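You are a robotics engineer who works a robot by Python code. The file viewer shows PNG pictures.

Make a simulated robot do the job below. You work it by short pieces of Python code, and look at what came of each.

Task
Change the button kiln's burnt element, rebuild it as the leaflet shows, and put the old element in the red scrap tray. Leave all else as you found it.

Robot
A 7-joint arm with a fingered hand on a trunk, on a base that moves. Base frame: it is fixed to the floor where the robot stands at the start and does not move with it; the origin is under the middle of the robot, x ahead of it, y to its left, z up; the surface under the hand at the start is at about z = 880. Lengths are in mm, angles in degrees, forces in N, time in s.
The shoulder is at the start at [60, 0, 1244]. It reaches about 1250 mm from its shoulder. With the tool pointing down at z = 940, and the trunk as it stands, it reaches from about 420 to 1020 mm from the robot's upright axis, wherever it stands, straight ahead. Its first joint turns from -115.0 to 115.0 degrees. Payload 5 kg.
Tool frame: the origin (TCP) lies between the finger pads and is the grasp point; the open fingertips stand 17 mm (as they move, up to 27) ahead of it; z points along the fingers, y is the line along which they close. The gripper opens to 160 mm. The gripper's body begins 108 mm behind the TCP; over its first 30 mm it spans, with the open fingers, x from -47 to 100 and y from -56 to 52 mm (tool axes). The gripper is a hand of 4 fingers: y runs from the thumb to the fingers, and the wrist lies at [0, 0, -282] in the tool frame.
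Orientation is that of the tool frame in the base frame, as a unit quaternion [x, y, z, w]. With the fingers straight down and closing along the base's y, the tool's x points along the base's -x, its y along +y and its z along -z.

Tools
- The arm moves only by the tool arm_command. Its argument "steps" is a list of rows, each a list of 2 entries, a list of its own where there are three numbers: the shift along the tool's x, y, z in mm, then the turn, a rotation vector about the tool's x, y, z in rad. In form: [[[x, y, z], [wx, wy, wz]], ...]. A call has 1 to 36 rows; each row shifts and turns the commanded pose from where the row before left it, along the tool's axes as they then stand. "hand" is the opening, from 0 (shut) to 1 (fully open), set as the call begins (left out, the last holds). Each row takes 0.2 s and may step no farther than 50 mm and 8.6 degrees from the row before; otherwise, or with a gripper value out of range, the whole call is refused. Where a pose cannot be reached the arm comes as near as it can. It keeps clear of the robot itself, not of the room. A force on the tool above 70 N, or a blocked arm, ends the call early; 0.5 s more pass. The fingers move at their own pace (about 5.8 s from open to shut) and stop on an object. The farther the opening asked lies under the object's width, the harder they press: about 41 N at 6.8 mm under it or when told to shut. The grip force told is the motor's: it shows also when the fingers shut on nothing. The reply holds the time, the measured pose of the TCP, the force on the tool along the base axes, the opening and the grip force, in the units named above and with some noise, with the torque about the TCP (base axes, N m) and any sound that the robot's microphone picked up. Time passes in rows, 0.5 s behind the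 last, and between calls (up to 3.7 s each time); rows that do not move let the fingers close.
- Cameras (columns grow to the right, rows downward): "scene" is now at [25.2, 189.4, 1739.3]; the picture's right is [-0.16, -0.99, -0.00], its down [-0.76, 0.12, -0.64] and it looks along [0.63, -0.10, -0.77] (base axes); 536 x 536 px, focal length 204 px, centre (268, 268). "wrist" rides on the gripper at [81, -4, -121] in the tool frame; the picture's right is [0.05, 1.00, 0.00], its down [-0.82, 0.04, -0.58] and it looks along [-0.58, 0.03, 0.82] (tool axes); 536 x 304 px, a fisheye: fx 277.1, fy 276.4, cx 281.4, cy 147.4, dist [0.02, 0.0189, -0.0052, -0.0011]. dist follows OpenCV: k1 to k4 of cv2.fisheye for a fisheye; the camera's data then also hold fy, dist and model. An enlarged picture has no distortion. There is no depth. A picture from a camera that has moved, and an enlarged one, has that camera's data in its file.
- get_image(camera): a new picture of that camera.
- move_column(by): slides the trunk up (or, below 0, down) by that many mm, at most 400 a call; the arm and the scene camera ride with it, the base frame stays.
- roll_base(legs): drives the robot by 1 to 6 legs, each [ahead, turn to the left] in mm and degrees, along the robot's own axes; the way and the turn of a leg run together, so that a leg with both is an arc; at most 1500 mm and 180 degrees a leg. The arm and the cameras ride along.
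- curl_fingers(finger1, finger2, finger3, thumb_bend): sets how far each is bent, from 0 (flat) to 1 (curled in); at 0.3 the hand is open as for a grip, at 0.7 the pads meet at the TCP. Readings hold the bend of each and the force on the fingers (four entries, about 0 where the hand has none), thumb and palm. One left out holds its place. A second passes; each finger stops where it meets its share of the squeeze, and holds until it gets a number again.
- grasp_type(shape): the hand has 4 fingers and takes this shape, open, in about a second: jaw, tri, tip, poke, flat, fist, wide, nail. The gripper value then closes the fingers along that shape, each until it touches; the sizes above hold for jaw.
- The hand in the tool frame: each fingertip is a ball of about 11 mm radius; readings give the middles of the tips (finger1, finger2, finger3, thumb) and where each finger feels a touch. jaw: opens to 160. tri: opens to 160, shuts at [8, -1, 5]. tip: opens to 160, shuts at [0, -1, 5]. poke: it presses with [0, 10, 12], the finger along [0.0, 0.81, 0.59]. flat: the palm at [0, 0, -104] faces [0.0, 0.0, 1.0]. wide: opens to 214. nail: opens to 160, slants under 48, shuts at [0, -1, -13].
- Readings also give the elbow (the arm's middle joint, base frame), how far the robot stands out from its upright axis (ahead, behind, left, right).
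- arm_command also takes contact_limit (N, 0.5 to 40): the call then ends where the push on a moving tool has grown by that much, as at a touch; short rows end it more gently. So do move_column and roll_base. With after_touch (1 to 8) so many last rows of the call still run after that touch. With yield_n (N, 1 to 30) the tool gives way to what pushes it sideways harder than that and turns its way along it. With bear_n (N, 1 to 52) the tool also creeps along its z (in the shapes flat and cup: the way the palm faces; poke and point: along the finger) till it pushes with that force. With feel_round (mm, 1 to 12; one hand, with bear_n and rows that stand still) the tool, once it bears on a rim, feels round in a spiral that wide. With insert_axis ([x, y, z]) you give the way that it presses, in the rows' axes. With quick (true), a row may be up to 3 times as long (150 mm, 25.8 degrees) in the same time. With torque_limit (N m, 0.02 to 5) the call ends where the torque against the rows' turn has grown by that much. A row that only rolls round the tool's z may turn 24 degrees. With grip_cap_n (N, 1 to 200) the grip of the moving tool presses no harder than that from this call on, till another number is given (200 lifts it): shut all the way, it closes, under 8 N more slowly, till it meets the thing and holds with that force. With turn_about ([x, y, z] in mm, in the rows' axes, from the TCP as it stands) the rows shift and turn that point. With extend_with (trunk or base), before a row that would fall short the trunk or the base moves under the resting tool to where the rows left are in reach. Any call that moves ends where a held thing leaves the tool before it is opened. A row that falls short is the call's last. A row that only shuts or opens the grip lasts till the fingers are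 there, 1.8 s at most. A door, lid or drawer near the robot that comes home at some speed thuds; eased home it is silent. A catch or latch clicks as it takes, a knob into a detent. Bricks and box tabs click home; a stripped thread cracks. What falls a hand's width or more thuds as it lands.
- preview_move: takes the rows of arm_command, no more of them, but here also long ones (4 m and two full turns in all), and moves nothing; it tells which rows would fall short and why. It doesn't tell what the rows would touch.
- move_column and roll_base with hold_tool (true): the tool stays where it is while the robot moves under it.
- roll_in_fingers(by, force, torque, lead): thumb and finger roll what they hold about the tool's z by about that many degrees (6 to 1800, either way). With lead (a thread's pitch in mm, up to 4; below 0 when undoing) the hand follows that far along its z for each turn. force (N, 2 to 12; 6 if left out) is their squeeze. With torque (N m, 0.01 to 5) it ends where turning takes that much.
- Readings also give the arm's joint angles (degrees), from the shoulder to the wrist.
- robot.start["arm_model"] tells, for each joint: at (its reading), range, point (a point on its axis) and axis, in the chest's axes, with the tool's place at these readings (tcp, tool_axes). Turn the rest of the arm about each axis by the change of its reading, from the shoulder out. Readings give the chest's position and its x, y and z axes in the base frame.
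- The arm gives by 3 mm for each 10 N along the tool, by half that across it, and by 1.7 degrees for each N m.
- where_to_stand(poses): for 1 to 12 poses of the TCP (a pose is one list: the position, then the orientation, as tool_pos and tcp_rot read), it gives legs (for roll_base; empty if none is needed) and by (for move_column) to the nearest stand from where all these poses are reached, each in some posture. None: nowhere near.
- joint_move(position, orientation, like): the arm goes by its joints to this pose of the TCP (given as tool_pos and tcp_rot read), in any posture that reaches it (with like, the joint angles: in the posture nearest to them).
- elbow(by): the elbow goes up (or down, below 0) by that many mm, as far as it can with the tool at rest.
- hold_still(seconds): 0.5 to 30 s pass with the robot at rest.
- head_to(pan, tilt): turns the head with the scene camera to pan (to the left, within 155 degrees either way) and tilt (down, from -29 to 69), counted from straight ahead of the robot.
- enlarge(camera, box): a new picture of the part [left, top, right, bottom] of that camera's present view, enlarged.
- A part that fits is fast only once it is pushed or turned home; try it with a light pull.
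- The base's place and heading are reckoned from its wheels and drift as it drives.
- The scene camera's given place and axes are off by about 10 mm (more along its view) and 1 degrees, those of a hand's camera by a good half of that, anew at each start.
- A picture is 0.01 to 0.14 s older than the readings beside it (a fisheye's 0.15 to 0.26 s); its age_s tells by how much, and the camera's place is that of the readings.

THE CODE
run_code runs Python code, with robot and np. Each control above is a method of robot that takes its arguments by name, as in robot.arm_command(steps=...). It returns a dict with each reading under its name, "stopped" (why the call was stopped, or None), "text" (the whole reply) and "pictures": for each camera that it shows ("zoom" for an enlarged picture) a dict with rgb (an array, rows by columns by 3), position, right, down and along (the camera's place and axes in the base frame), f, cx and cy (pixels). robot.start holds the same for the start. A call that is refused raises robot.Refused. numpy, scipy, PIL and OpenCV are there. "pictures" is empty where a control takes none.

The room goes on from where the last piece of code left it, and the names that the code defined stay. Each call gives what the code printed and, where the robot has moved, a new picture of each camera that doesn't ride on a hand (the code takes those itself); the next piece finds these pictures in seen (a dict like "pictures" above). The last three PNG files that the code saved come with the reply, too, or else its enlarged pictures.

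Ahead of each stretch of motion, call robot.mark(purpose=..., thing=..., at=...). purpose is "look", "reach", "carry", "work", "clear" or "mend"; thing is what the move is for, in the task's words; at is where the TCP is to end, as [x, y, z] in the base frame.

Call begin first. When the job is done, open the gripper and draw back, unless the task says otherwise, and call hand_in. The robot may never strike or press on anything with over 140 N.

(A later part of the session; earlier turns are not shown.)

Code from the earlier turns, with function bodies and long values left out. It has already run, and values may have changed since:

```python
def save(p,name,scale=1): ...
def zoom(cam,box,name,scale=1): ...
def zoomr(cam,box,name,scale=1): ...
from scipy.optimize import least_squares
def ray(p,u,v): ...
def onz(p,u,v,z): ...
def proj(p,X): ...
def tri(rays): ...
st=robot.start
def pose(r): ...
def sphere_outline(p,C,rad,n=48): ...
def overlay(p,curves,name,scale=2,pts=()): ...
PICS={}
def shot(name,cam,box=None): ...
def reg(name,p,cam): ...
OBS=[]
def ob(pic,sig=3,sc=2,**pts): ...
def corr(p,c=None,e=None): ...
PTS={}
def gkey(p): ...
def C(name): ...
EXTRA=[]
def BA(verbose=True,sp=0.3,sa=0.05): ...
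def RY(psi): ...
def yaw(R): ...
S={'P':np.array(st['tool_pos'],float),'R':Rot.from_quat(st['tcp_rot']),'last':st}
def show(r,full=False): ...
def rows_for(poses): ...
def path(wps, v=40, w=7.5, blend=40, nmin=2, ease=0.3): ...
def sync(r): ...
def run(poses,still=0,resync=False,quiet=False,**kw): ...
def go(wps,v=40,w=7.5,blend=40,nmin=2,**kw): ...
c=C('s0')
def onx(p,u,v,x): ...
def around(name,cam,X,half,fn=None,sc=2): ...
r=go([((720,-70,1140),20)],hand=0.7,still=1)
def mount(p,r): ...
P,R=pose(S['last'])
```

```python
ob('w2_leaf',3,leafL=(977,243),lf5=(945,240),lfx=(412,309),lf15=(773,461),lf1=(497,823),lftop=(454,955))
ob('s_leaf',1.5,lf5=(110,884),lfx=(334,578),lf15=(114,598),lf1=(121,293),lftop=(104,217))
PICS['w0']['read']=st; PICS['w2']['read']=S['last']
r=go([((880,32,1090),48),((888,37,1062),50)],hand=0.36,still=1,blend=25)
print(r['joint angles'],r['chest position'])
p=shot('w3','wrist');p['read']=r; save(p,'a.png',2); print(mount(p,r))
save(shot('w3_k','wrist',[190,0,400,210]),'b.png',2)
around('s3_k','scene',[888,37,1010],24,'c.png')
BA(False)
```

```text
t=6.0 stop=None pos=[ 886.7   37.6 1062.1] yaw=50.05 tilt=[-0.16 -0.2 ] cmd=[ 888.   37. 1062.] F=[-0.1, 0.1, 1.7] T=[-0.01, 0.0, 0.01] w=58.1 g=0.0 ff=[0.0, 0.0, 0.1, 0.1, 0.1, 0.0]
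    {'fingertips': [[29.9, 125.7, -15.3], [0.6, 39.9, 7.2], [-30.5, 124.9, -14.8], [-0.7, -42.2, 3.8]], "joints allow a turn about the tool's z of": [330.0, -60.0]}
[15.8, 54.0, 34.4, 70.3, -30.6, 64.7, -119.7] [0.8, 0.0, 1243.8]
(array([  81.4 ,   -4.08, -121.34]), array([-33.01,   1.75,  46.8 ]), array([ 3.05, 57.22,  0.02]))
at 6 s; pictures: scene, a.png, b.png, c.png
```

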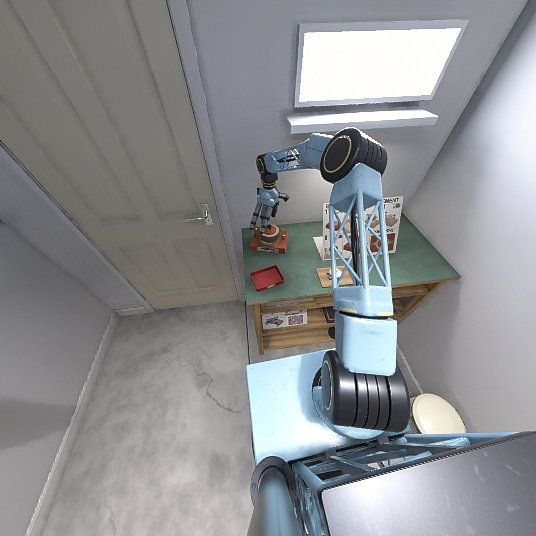

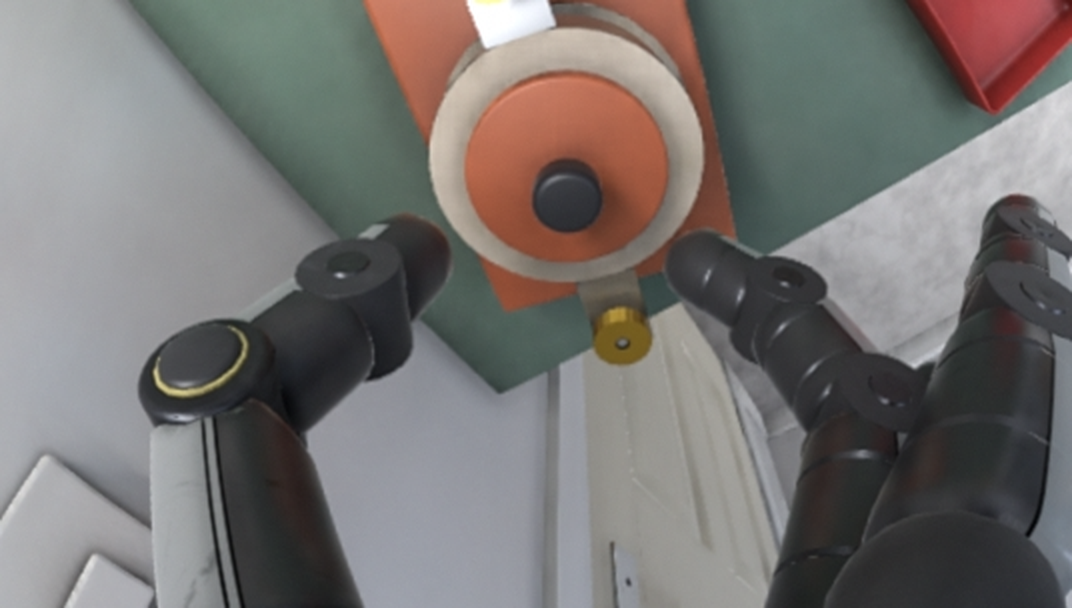

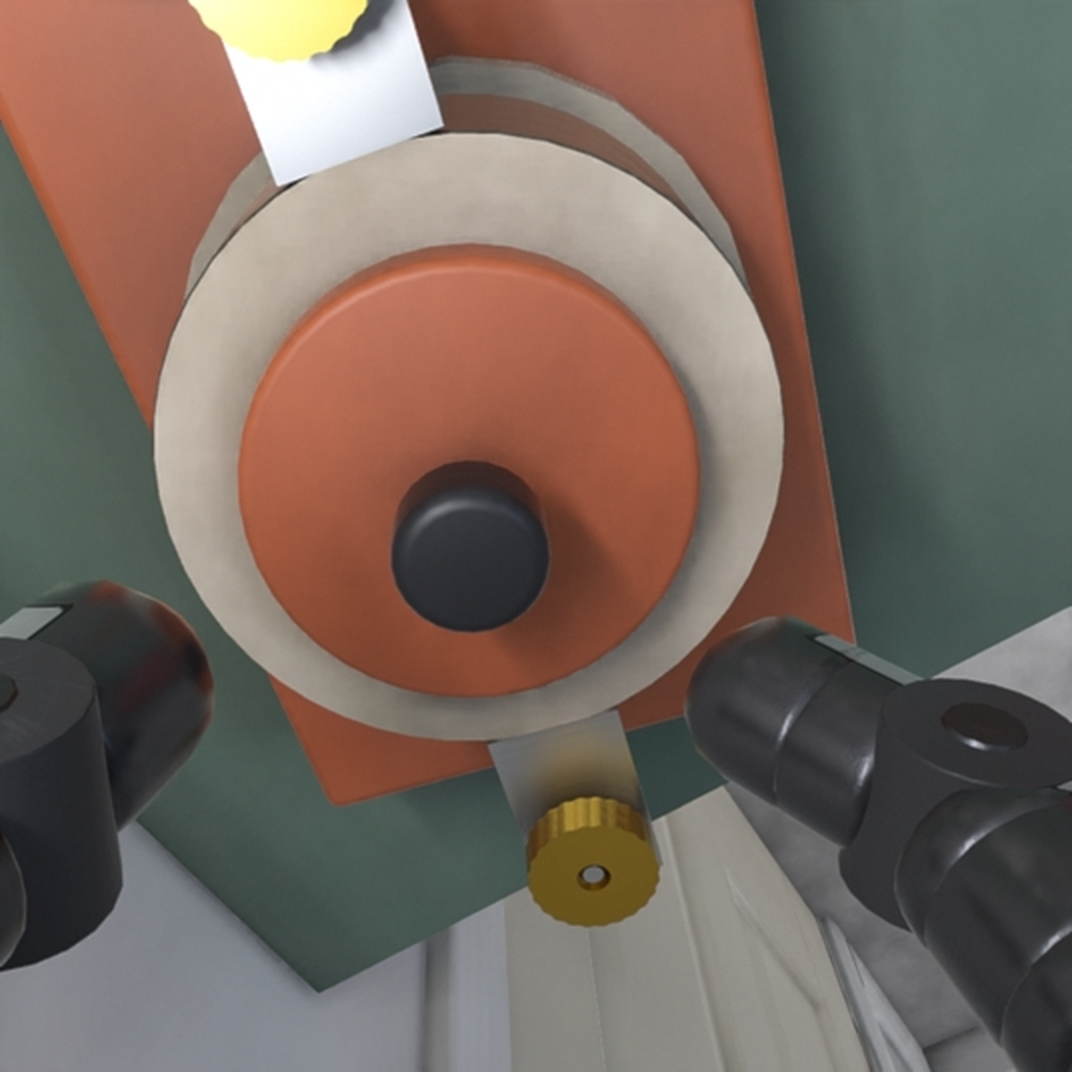

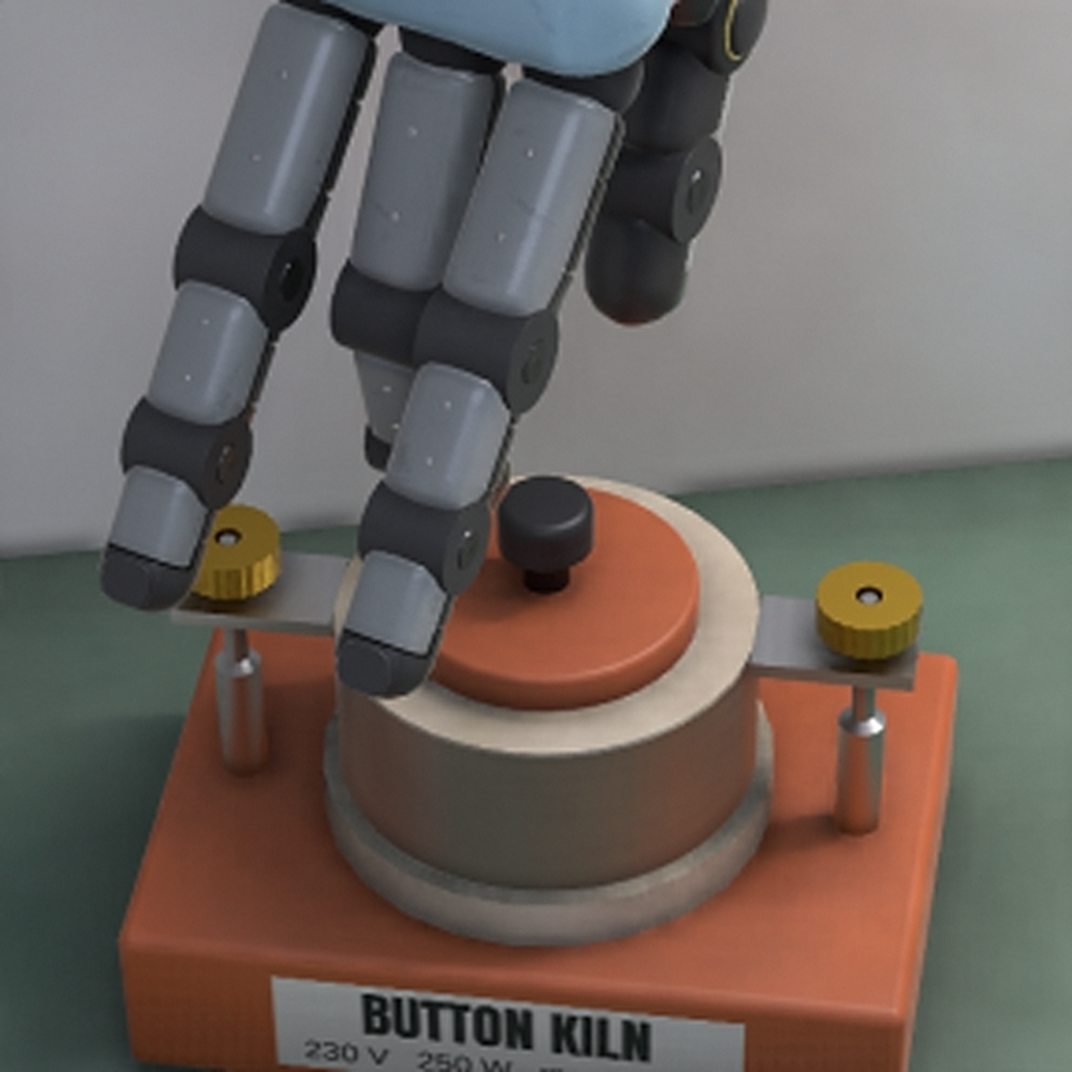

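```python
from scipy.ndimage import map_coordinates, gaussian_filter
def projN(p,X):
    if p.get('model')=='fisheye': return np.array([proj(p,x) for x in X])
    d=X-np.array(p['position']); z=d@p['along']
    return np.c_[p['cx']+p['f']*(d@p['right'])/z,p['cy']+p['f']*(d@p['down'])/z]
def circ(c,r,a0=0,a1=360,n=90):
    t=np.radians(np.linspace(a0,a1,n)); return np.array(c,float)+r*np.c_[np.cos(t),np.sin(t),0*t]
def edges(p,uv,rng,sig=0.8):
    img=gaussian_filter(p['rgb'].astype(float),(sig,sig,0)); H,W=img.shape[:2]
    tg=np.gradient(uv,axis=0); nr=np.c_[tg[:,1],-tg[:,0]]; nr/=np.linalg.norm(nr,axis=1)[:,None]
    s=np.arange(-rng,rng+.01,0.25); out=[]
    for q,n in zip(uv,nr):
        L=q+s[:,None]*n
        if L.min()<1 or L[:,0].max()>W-1 or L[:,1].max()>H-1: continue
        v=np.array([map_coordinates(img[...,k],[L[:,1]-.5,L[:,0]-.5],order=1) for k in range(3)])
        g=gaussian_filter(np.linalg.norm(np.gradient(v,axis=1),axis=0),2); i=g.argmax()
        if 1<i<len(s)-2 and g[i]>0.8: out.append(L[i])
    return np.array(out)
def fitcirc(name,c,r,a0=0,a1=360,rngs=(8,4,2.5),fixr=False,n=120):
    p=C(name); c=np.array(c,float)
    for rng in rngs:
        E=edges(p,projN(p,circ(c,r,a0,a1,n)),rng)
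        X=np.array([onz(p,u,v,c[2]) for u,v in E])[:,:2]
        s=least_squares(lambda x:np.linalg.norm(X-x[:2],axis=1)-(r if fixr else x[2]),[c[0],c[1],r],loss='cauchy',f_scale=0.25)
        c[:2]=s.x[:2]; r=r if fixr else s.x[2]
    print(name,'c',c,'r %.2f'%r,'n',len(X),'mad %.2f'%np.median(np.abs(s.fun)))
    return c,r
ob('w3_k',2,nutL=(594,876),tabBL=(319,992))
ob('s3_k',2,nutL=(227,538),nutR=(869,596),labTL=(271,976),labTR=(745,1023))
BA(False)
cen=(PTS['nutL']+PTS['nutR'])/2
for n in ('w2_k','w3_k','s_kiln'):
    c_,r_=fitcirc(n,[cen[0],cen[1],984],54)
    ob(n,1.2,chamb=proj(C(n),c_)*2)
BA()
for n,fn in (('w2_k','a.png'),('w3_k','b.png'),('s_kiln','c.png')):
    c_,r_=fitcirc(n,PTS['chamb'],54); p=C(n)
    cs=[circ(c_,r_),circ(PTS['nutL'],13),circ(PTS['nutR'],13),circ(PTS['nutL']-[0,0,10],13),circ(PTS['nutR']-[0,0,10],13),circ(c_+[0,0,32],12),circ(c_+[0,0,18],12),circ(c_+[0,0,8],38),circ(c_+[0,0,-50],54)]
    overlay(p,[projN(p,x) for x in cs],fn)
```

```text
w2_k c [889.16  38.99 984.  ] r 53.59 n 116 mad 0.15
w3_k c [887.32  39.19 984.  ] r 53.64 n 118 mad 0.06
s_kiln c [888.95  37.26 984.  ] r 53.32 n 117 mad 0.17
scene [ 3.75 16.52  1.16  0.02 -0.22  1.28] +- [4.35 4.7  1.95 0.26 0.23 0.17]
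wrist [-0.95  1.83  0.44 -0.18 -0.05 -0.01] +- [1.11 0.98 1.13 0.21 0.2  0.19]
bBL [ 646.62 -166.65  888.55] [1.52 1.04 1.58]
bBR [ 640.09 -324.92  888.49] [1.72 1.22 1.59]
bFL [ 527.92 -161.62  888.48] [1.22 1.03 1.57]
bFR [ 520.92 -320.51  888.45] [1.4  1.13 1.58]
chamb [886.75  38.39 986.09] [1.08 0.95 1.61]
earLF [904.73 130.25 986.37] [1.48 1.28 1.84]
earRB [922.06 -42.73 920.  ] [2428.03  508.1  3000.  ]
earRF [841.49 -45.34 989.14] [1.68 0.91 2.06]
f1_0 [ 517.69 -238.24 1151.54] [0.63 0.63 0.66]
f2_0 [ 547.96 -237.94 1151.79] [0.64 0.63 0.66]
f3_0 [ 578.32 -237.84 1151.95] [0.66 0.63 0.66]
labBL [841.41 118.82 886.67] [1.44 1.2  1.93]
labBR [801.73   4.29 886.64] [1.41 0.98 1.94]
labTL [840.74 118.01 917.85] [1.29 1.1  1.75]
labTR [801.64   4.18 917.85] [1.28 0.92 1.76]
leafL [ 699.93 -222.37  884.22] [1.52 1.11 1.84]
lf1 [ 836.89 -240.31 1115.89] [5.27 3.21 3.98]
lf15 [ 767.61 -234.5  1006.71] [2.59 1.75 2.93]
lf5 [ 704.36 -233.85  887.63] [2.11 1.54 2.77]
lftop [ 862.08 -237.47 1137.22] [4.96 2.84 3.29]
lfx [ 765.96 -336.91 1002.07] [2.3  1.99 2.43]
nutL [912.49 114.1  999.94] [1.14 1.19 1.6 ]
nutR [860.28 -37.46 999.93] [1.31 0.92 1.61]
rFL [ 563.5  -207.91  903.01] [1.29 0.97 1.73]
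rFR [ 559.66 -277.47  902.53] [1.45 1.04 1.96]
spO [ 573.2  -225.54  917.08] [1.29 0.95 1.69]
tabBL [1063.82  190.86  882.37] [2.   1.79 2.3 ]
th_0 [ 547.92 -420.73 1154.64] [0.68 0.66 0.69]
rms 0.4387616015700422
pose errs [[-0.    0.01  0.    0.   -0.    0.  ]
 [ 0.01  0.01 -0.   -0.    0.   -0.  ]
 [-0.13  0.09  0.1  -0.   -0.04  0.  ]
 [ 0.29  0.01 -0.08 -0.    0.05  0.  ]
 [-0.14 -0.08 -0.02  0.01 -0.01 -0.  ]]
w2_k c [886.98  38.35 986.09] r 53.18 n 116 mad 0.16
w3_k c [886.73  38.47 986.09] r 53.10 n 118 mad 0.05
s_kiln c [886.26  38.32 986.09] r 53.20 n 117 mad 0.17
at 6 s; pictures: a.png, b.png, c.png
```

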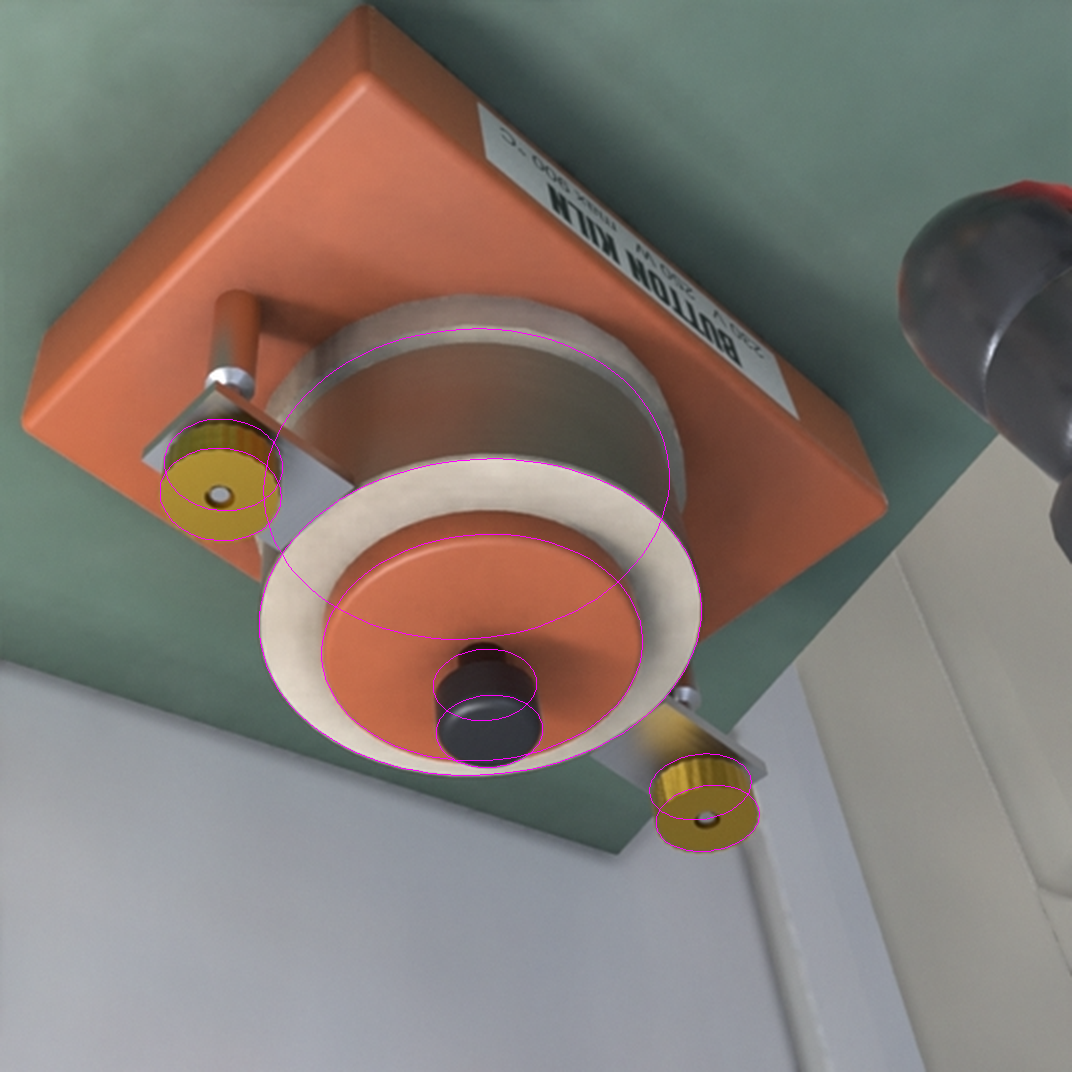

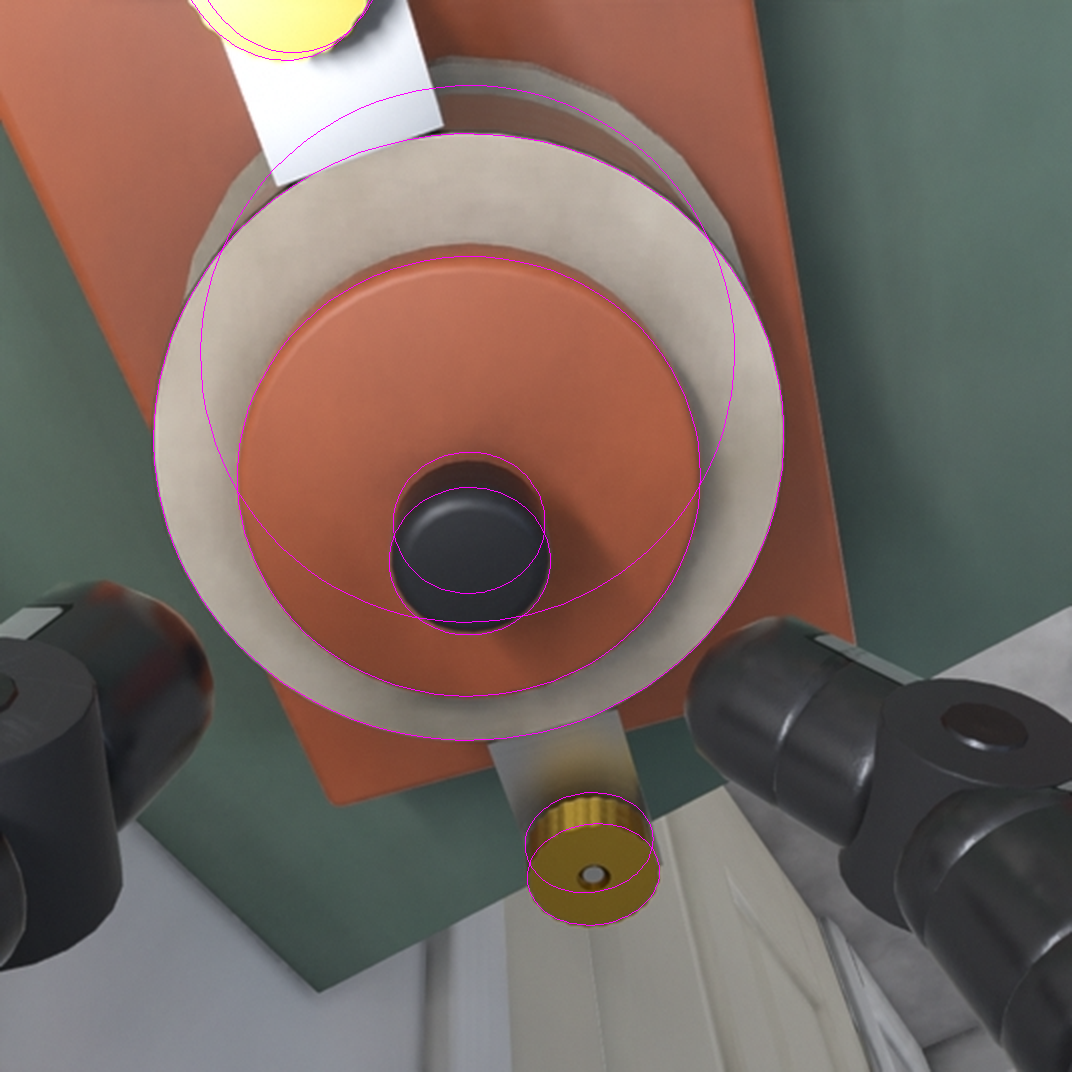

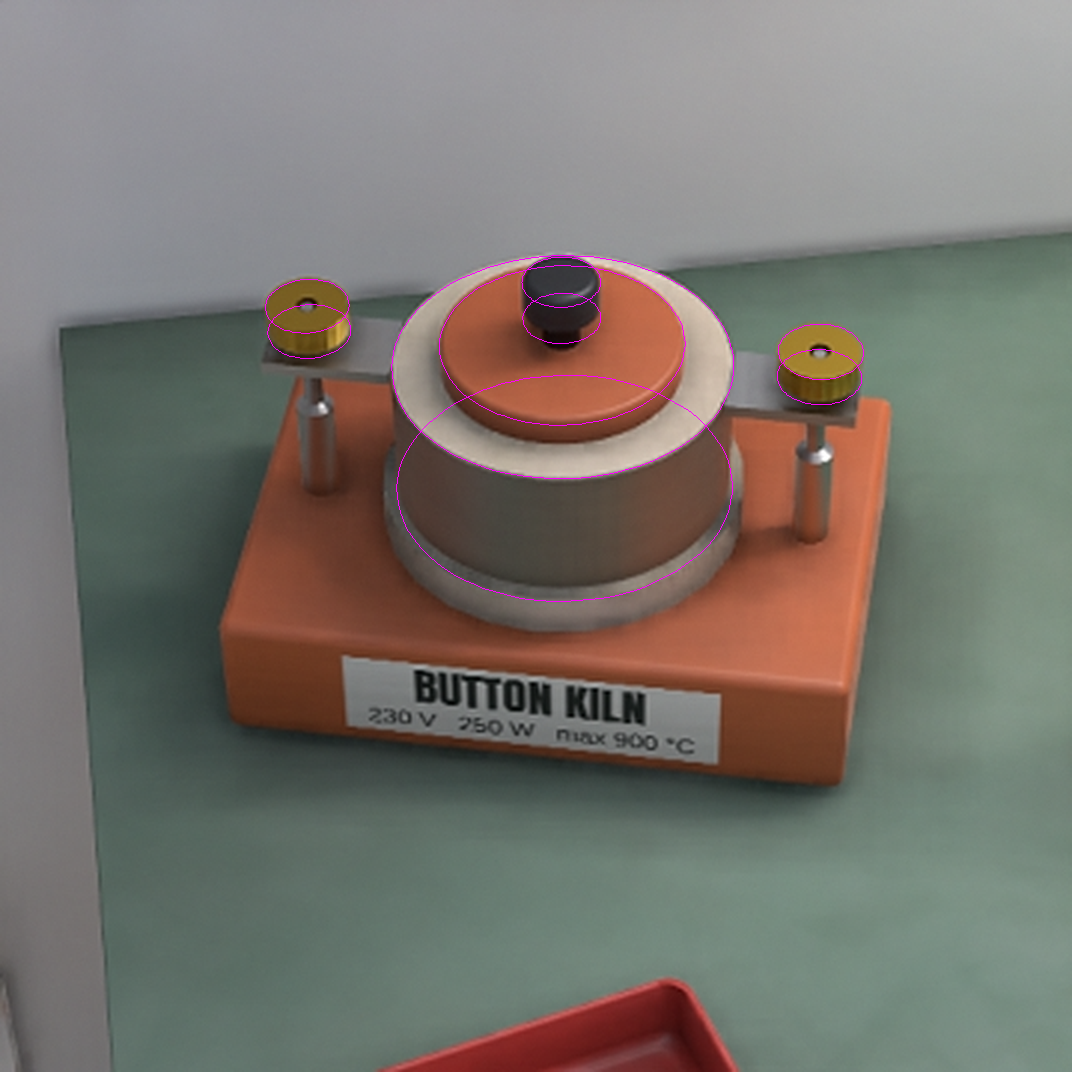

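```python
r=go([((887.2,38.3,1015.5),50)],hand=0.24,v=20,still=1)
p=shot('w4','wrist');p['read']=r; print(mount(p,r))
p=shot('w4_k','wrist',[190,20,390,220]);p['read']=r
P,R=pose(r); c=C('w4_k')
c_,r_=fitcirc('w4_k',PTS['chamb'],53.1)
overlay(c,[sphere_outline(c,P+R.apply(t),11) for t in r['fingertips']]+[projN(c,circ(c_+[0,0,32],12))],'a.png')
print('knob in tool',R.inv().apply(c_+[0,0,25]-P))
```

```text
t=7.5 stop=None pos=[ 887.7   38.6 1014.2] yaw=50.05 tilt=[-0.16 -0.2 ] cmd=[ 887.2   38.3 1015.5] F=[-0.3, -0.1, 0.2] T=[0.0, 0.01, 0.0] w=38.5 g=0.1 ff=[0.1, 0.0, 0.1, 0.0, 0.1, 0.0]
    {'fingertips': [[29.9, 125.7, -15.3], [-0.1, 29.8, 6.3], [-30.5, 124.9, -14.8], [-0.2, -30.9, 3.7]], "joints allow a turn about the tool's z of": [340.0, -60.0]}
(array([  81.45,   -2.94, -121.94]), array([-33.1 ,   1.62,  46.75]), array([ 2.93, 57.23,  0.09]))
w4_k c [887.33  38.87 986.09] r 53.13 n 95 mad 0.07
knob in tool [0.02 0.46 3.11]
at 8 s; pictures: scene, a.png
```

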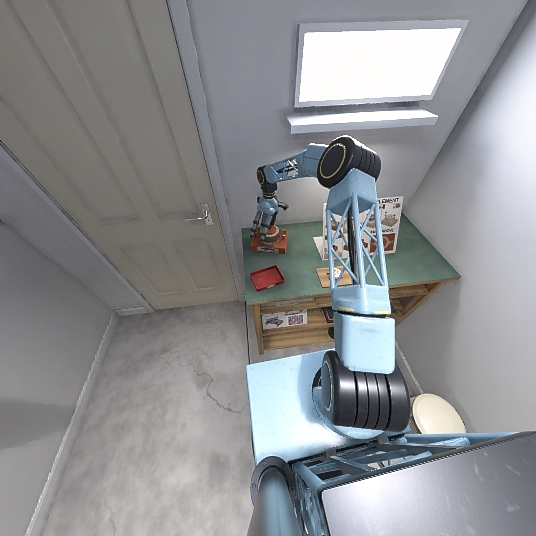

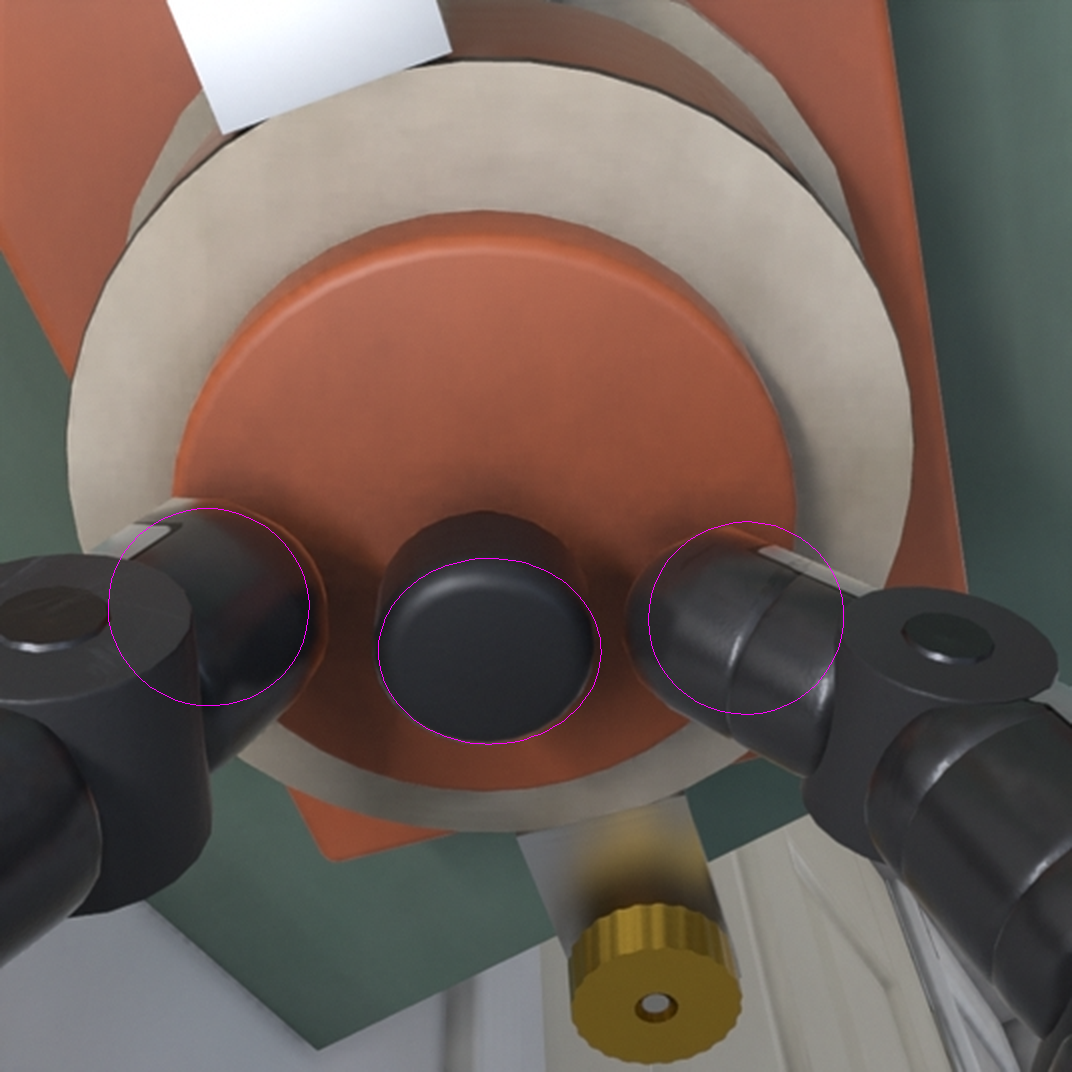

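```python
ob('w4_k',1.2,chamb=proj(C('w4_k'),c_)*2); ob('w4_k',2,nutL=(656,1006),tabBL=(317,1050))
r=run([],still=6,hand=0,grip_cap_n=12)
p=shot('w5_k','wrist',[190,20,390,220]);p['read']=r; print(mount(p,r)); save(p,'a.png',2)
print(r['text'])
```

```text
t=10.0 stop=None pos=[ 887.8   38.7 1013.9] yaw=50.05 tilt=[-0.16 -0.2 ] cmd=[ 887.2   38.3 1015.5] F=[0.9, 0.2, -0.6] T=[0.0, 0.0, -0.02] w=19.4 g=11.9 ff=[0.0, 10.7, 0.0, 0.0, 11.0, 0.0]
    {'mean force': [0.05, 0.09, -0.02], 'fingertips': [[30.1, 95.8, 4.0], [0.5, 19.8, 6.1], [-30.1, 97.6, 4.5], [0.7, -22.0, 4.3]], 'touch': [None, [1.6, 11.9, 7.3], None, [-0.4, -12.2, 5.1]], "joints allow a turn about the tool's z of": [340.0, -60.0]}
(array([  81.52,   -3.  , -121.94]), array([-33.1 ,   1.62,  46.75]), array([ 2.94, 57.23,  0.09]))
t: 10.0
tool_pos: [887.8, 38.7, 1013.9]
tcp_rot: [-0.423, 0.906, -0.001, -0.002]
contact_force: [0.9, 0.2, -0.6]
mean force: [0.05, 0.09, -0.02]
wrist_torque: [0.0, 0.0, -0.02]
grip_width: 19.4
grasp_force: 11.9
shape: tip
bend: [0.25, 0.66, 0.25, 0.65]
finger forces: [0.0, 10.7, 0.0, 0.0, 11.0, 0.0]
fingertips: [[30.1, 95.8, 4.0], [0.5, 19.8, 6.1], [-30.1, 97.6, 4.5], [0.7, -22.0, 4.3]]
touch: [-, [1.6, 11.9, 7.3], -, [-0.4, -12.2, 5.1]]
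joint angles: [15.2, 56.7, 33.2, 71.3, -31.7, 61.1, -118.8]
elbow: [485.8, -92.4, 1488.8]
joints allow a turn about the tool's z of: [340.0, -60.0]
trunk travel left (down, up): [-599.0, 391.0]
robot x, y, heading: [-0.9, 0.2, -0.0]
stands out: [957.0, 310.0, 350.0, 350.0]
chest position: [0.9, 0.1, 1243.8]
chest axes: [[1.0, 0.0, -0.0002], [0.0, 1.0, -0.0001], [0.0002, 0.0001, 1.0]]
head pan, tilt: [-9.2, 50.4]
at 10 s; pictures: scene, a.png
```

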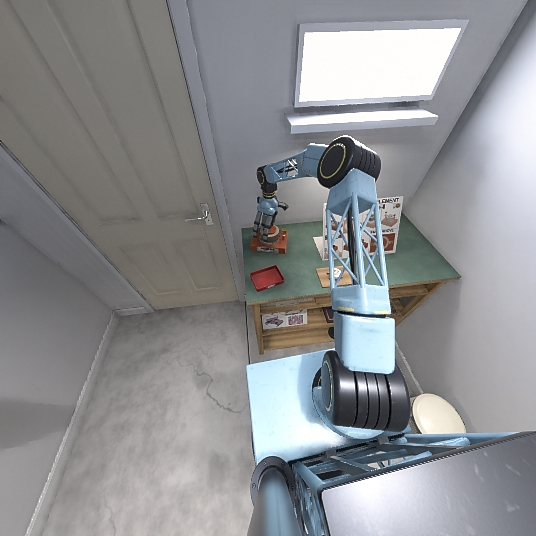

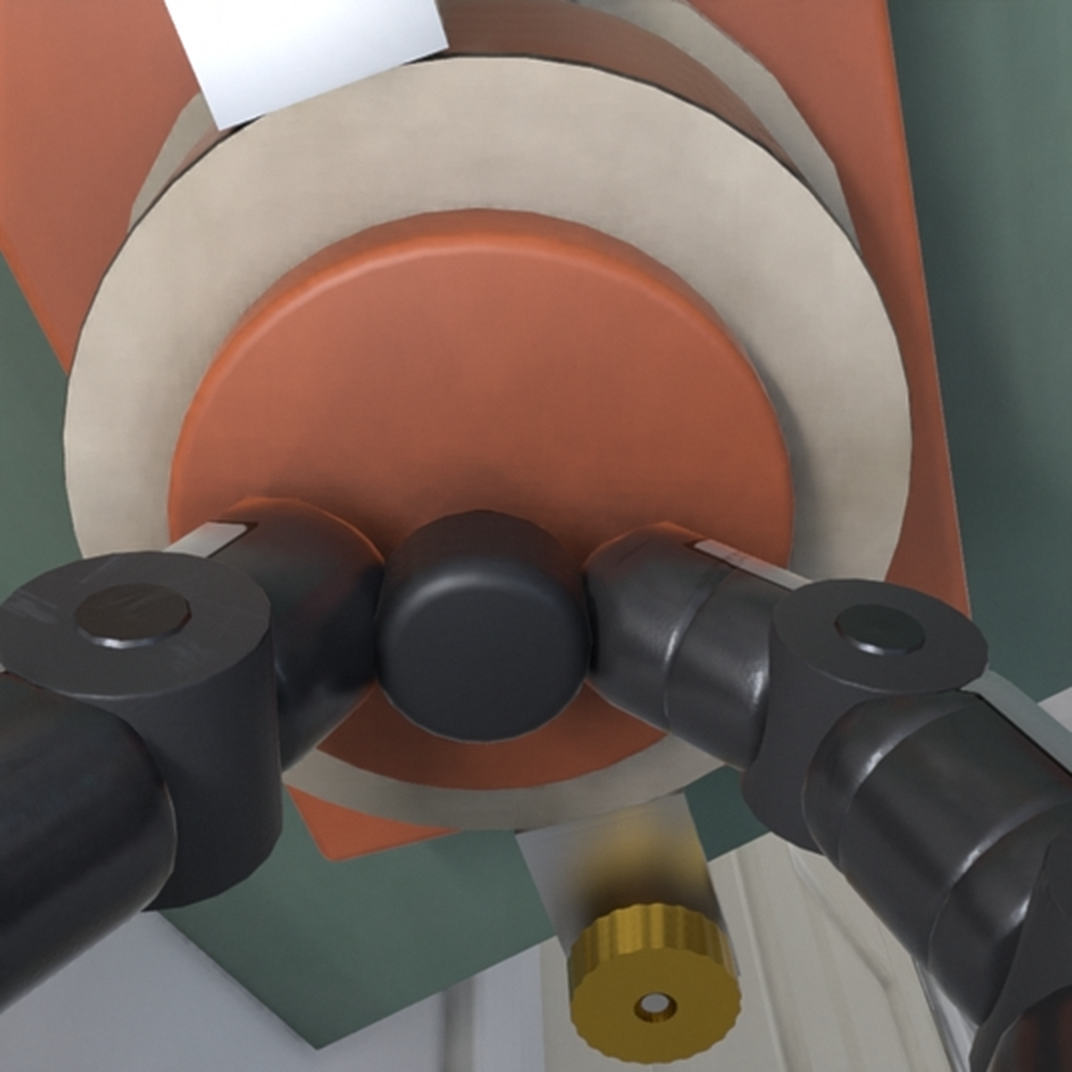

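```python
LID_GRIP=(S['P'].copy(),pose(S['last']))
robot.mark(purpose='carry',thing="kiln's lid",at=[765,120,915])
r=go([((887.2,38.3,1065),50),((765,120,1045),12),((765,120,932),10)],v=30,blend=[25,55],still=2)
p=shot('w6','wrist');p['read']=r; print(mount(p,r)); save(p,'a.png',2)
around('s6','scene',[800,100,930],30,'b.png')
p=shot('w6_k','wrist',[190,20,390,220]);p['read']=r
around('s6_k','scene',[886,38,970],20,'c.png')
```

```text
t=12.9 stop=None pos=[764.6 119.3 931.7] yaw=9.76 tilt=[ 0.12 -0.1 ] cmd=[765. 120. 932.] F=[-0.1, -0.8, -1.3] T=[-0.01, -0.01, 0.02] w=19.4 g=11.6 ff=[0.0, 10.5, 0.0, 0.0, 11.0, 0.0]
    {'mean force': [0.24, -0.3, -1.22], 'fingertips': [[30.2, 95.7, 4.2], [0.5, 19.8, 6.1], [-30.7, 94.9, 3.7], [0.7, -22.0, 4.3]], 'touch': [None, [0.7, 10.8, 7.9], None, [0.4, -11.8, 5.9]], "joints allow a turn about the tool's z of": [310.0, -120.0]}
(array([  82.  ,   -3.98, -121.14]), array([-33.08,   1.72,  46.76]), array([ 2.96, 57.22, -0.01]))
at 13 s; pictures: scene, a.png, b.png, c.png
```

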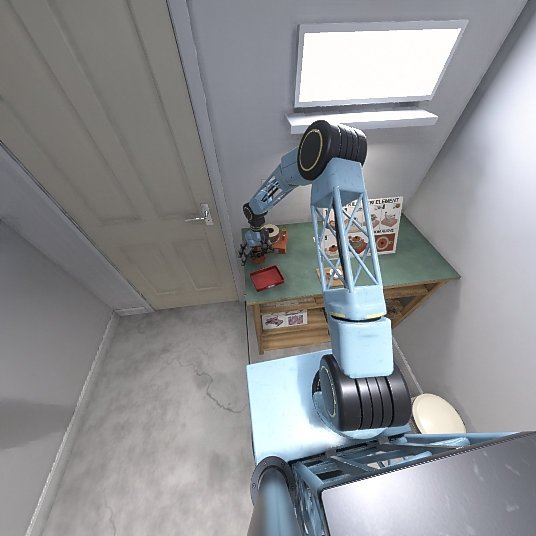

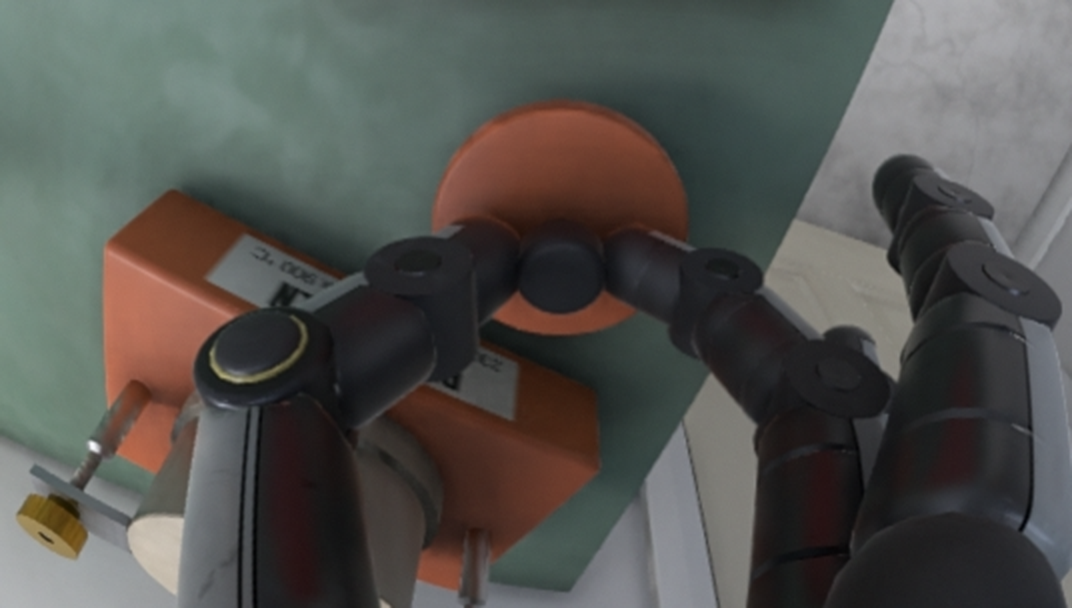

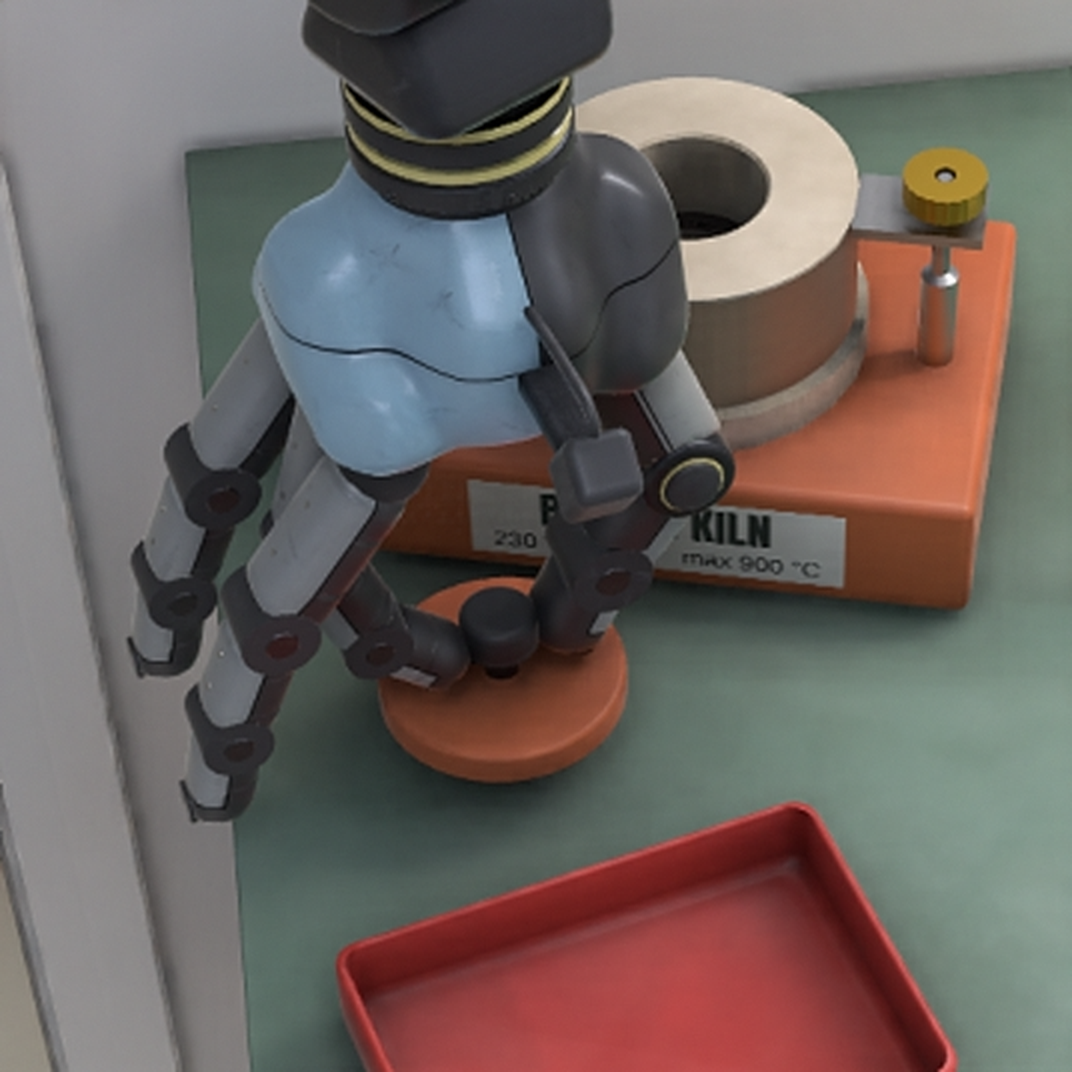

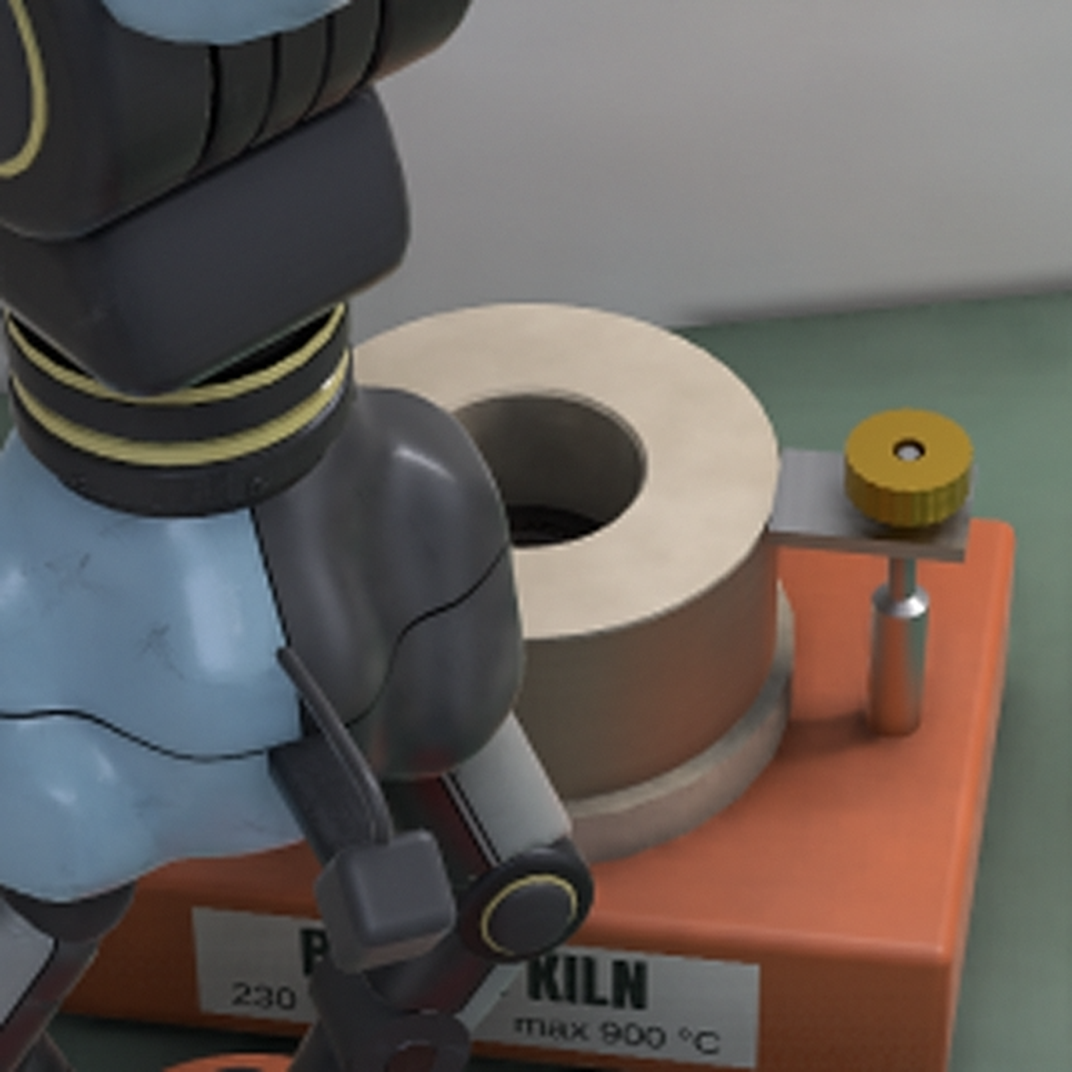

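```python
save(shot('w6_n','wrist',[0,190,100,290]),'a.png',2)
save(shot('w6_l','wrist',[90,85,305,300]),'b.png',2)
def down(dz,step=2.0,lim=2.5,**kw):
    n=int(np.ceil(abs(dz)/step))
    return run([(S['P']+np.array([0,0,-dz*(i+1)/n]),S['R']) for i in range(n)],contact_limit=lim,**kw)
r=down(27,2.5,2.5)
print(r['text'][:300])
p=shot('w7_k','wrist',[190,20,390,220]);p['read']=r; print(mount(p,r)); save(p,'c.png',1)
```

```text
t=15.2 stop=stopped in row 9: the force on the tool changed by as much as was asked; the commanded pose now lies on the row's line, as far along as the tool got pos=[765.9 121.8 914.7] yaw=9.76 tilt=[ 0.12 -0.1 ] cmd=[765. 120. 905.] F=[0.6, -0.8, -0.1] T=[-0.03, 0.03, -0.02] w=19.4 g=12.1 ff=[0.1, 11.0, 0.0, 0.1, 11.7, 0.0]
    {'fingertips': [[30.2, 95.7, 4.2], [0.5, 19.8, 6.1], [-30.7, 94.9, 3.7], [0.7, -22.0, 4.3]], 'touch': [None, [0.8, 11.3, 6.9], None, [-0.4, -12.7, 4.8]], "joints allow a turn about the tool's z of": [310.0, -130.0], 'stopped in row 9': "the force on the tool changed by as much as was asked; the commanded pose now lies on the row's line, as far along as the tool got"}
t: 15.2
tool_pos: [765.9, 121.8, 914.7]
tcp_rot: [-0.085, 0.996, -0.001, 0.001]
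contact_force: [0.6, -0.8, -0.1]
wrist_torque: [-0.03, 0.03, -0.02]
grip_width: 19.4
grasp_force: 12.1
shape: tip
bend: [0.26, 0.66, 0.26, 0.65]
finger forces: [0.1, 11.0, 0.0, 0.1, 11.7, 0.0]
fingertips: [[30.2, 95.7, 4
(array([  82.6 ,   -5.1 , -120.24]), array([-33.05,   1.74,  46.78]), array([ 3.  , 57.22, -0.  ]))
at 15 s; pictures: scene, a.png, b.png, c.png
```

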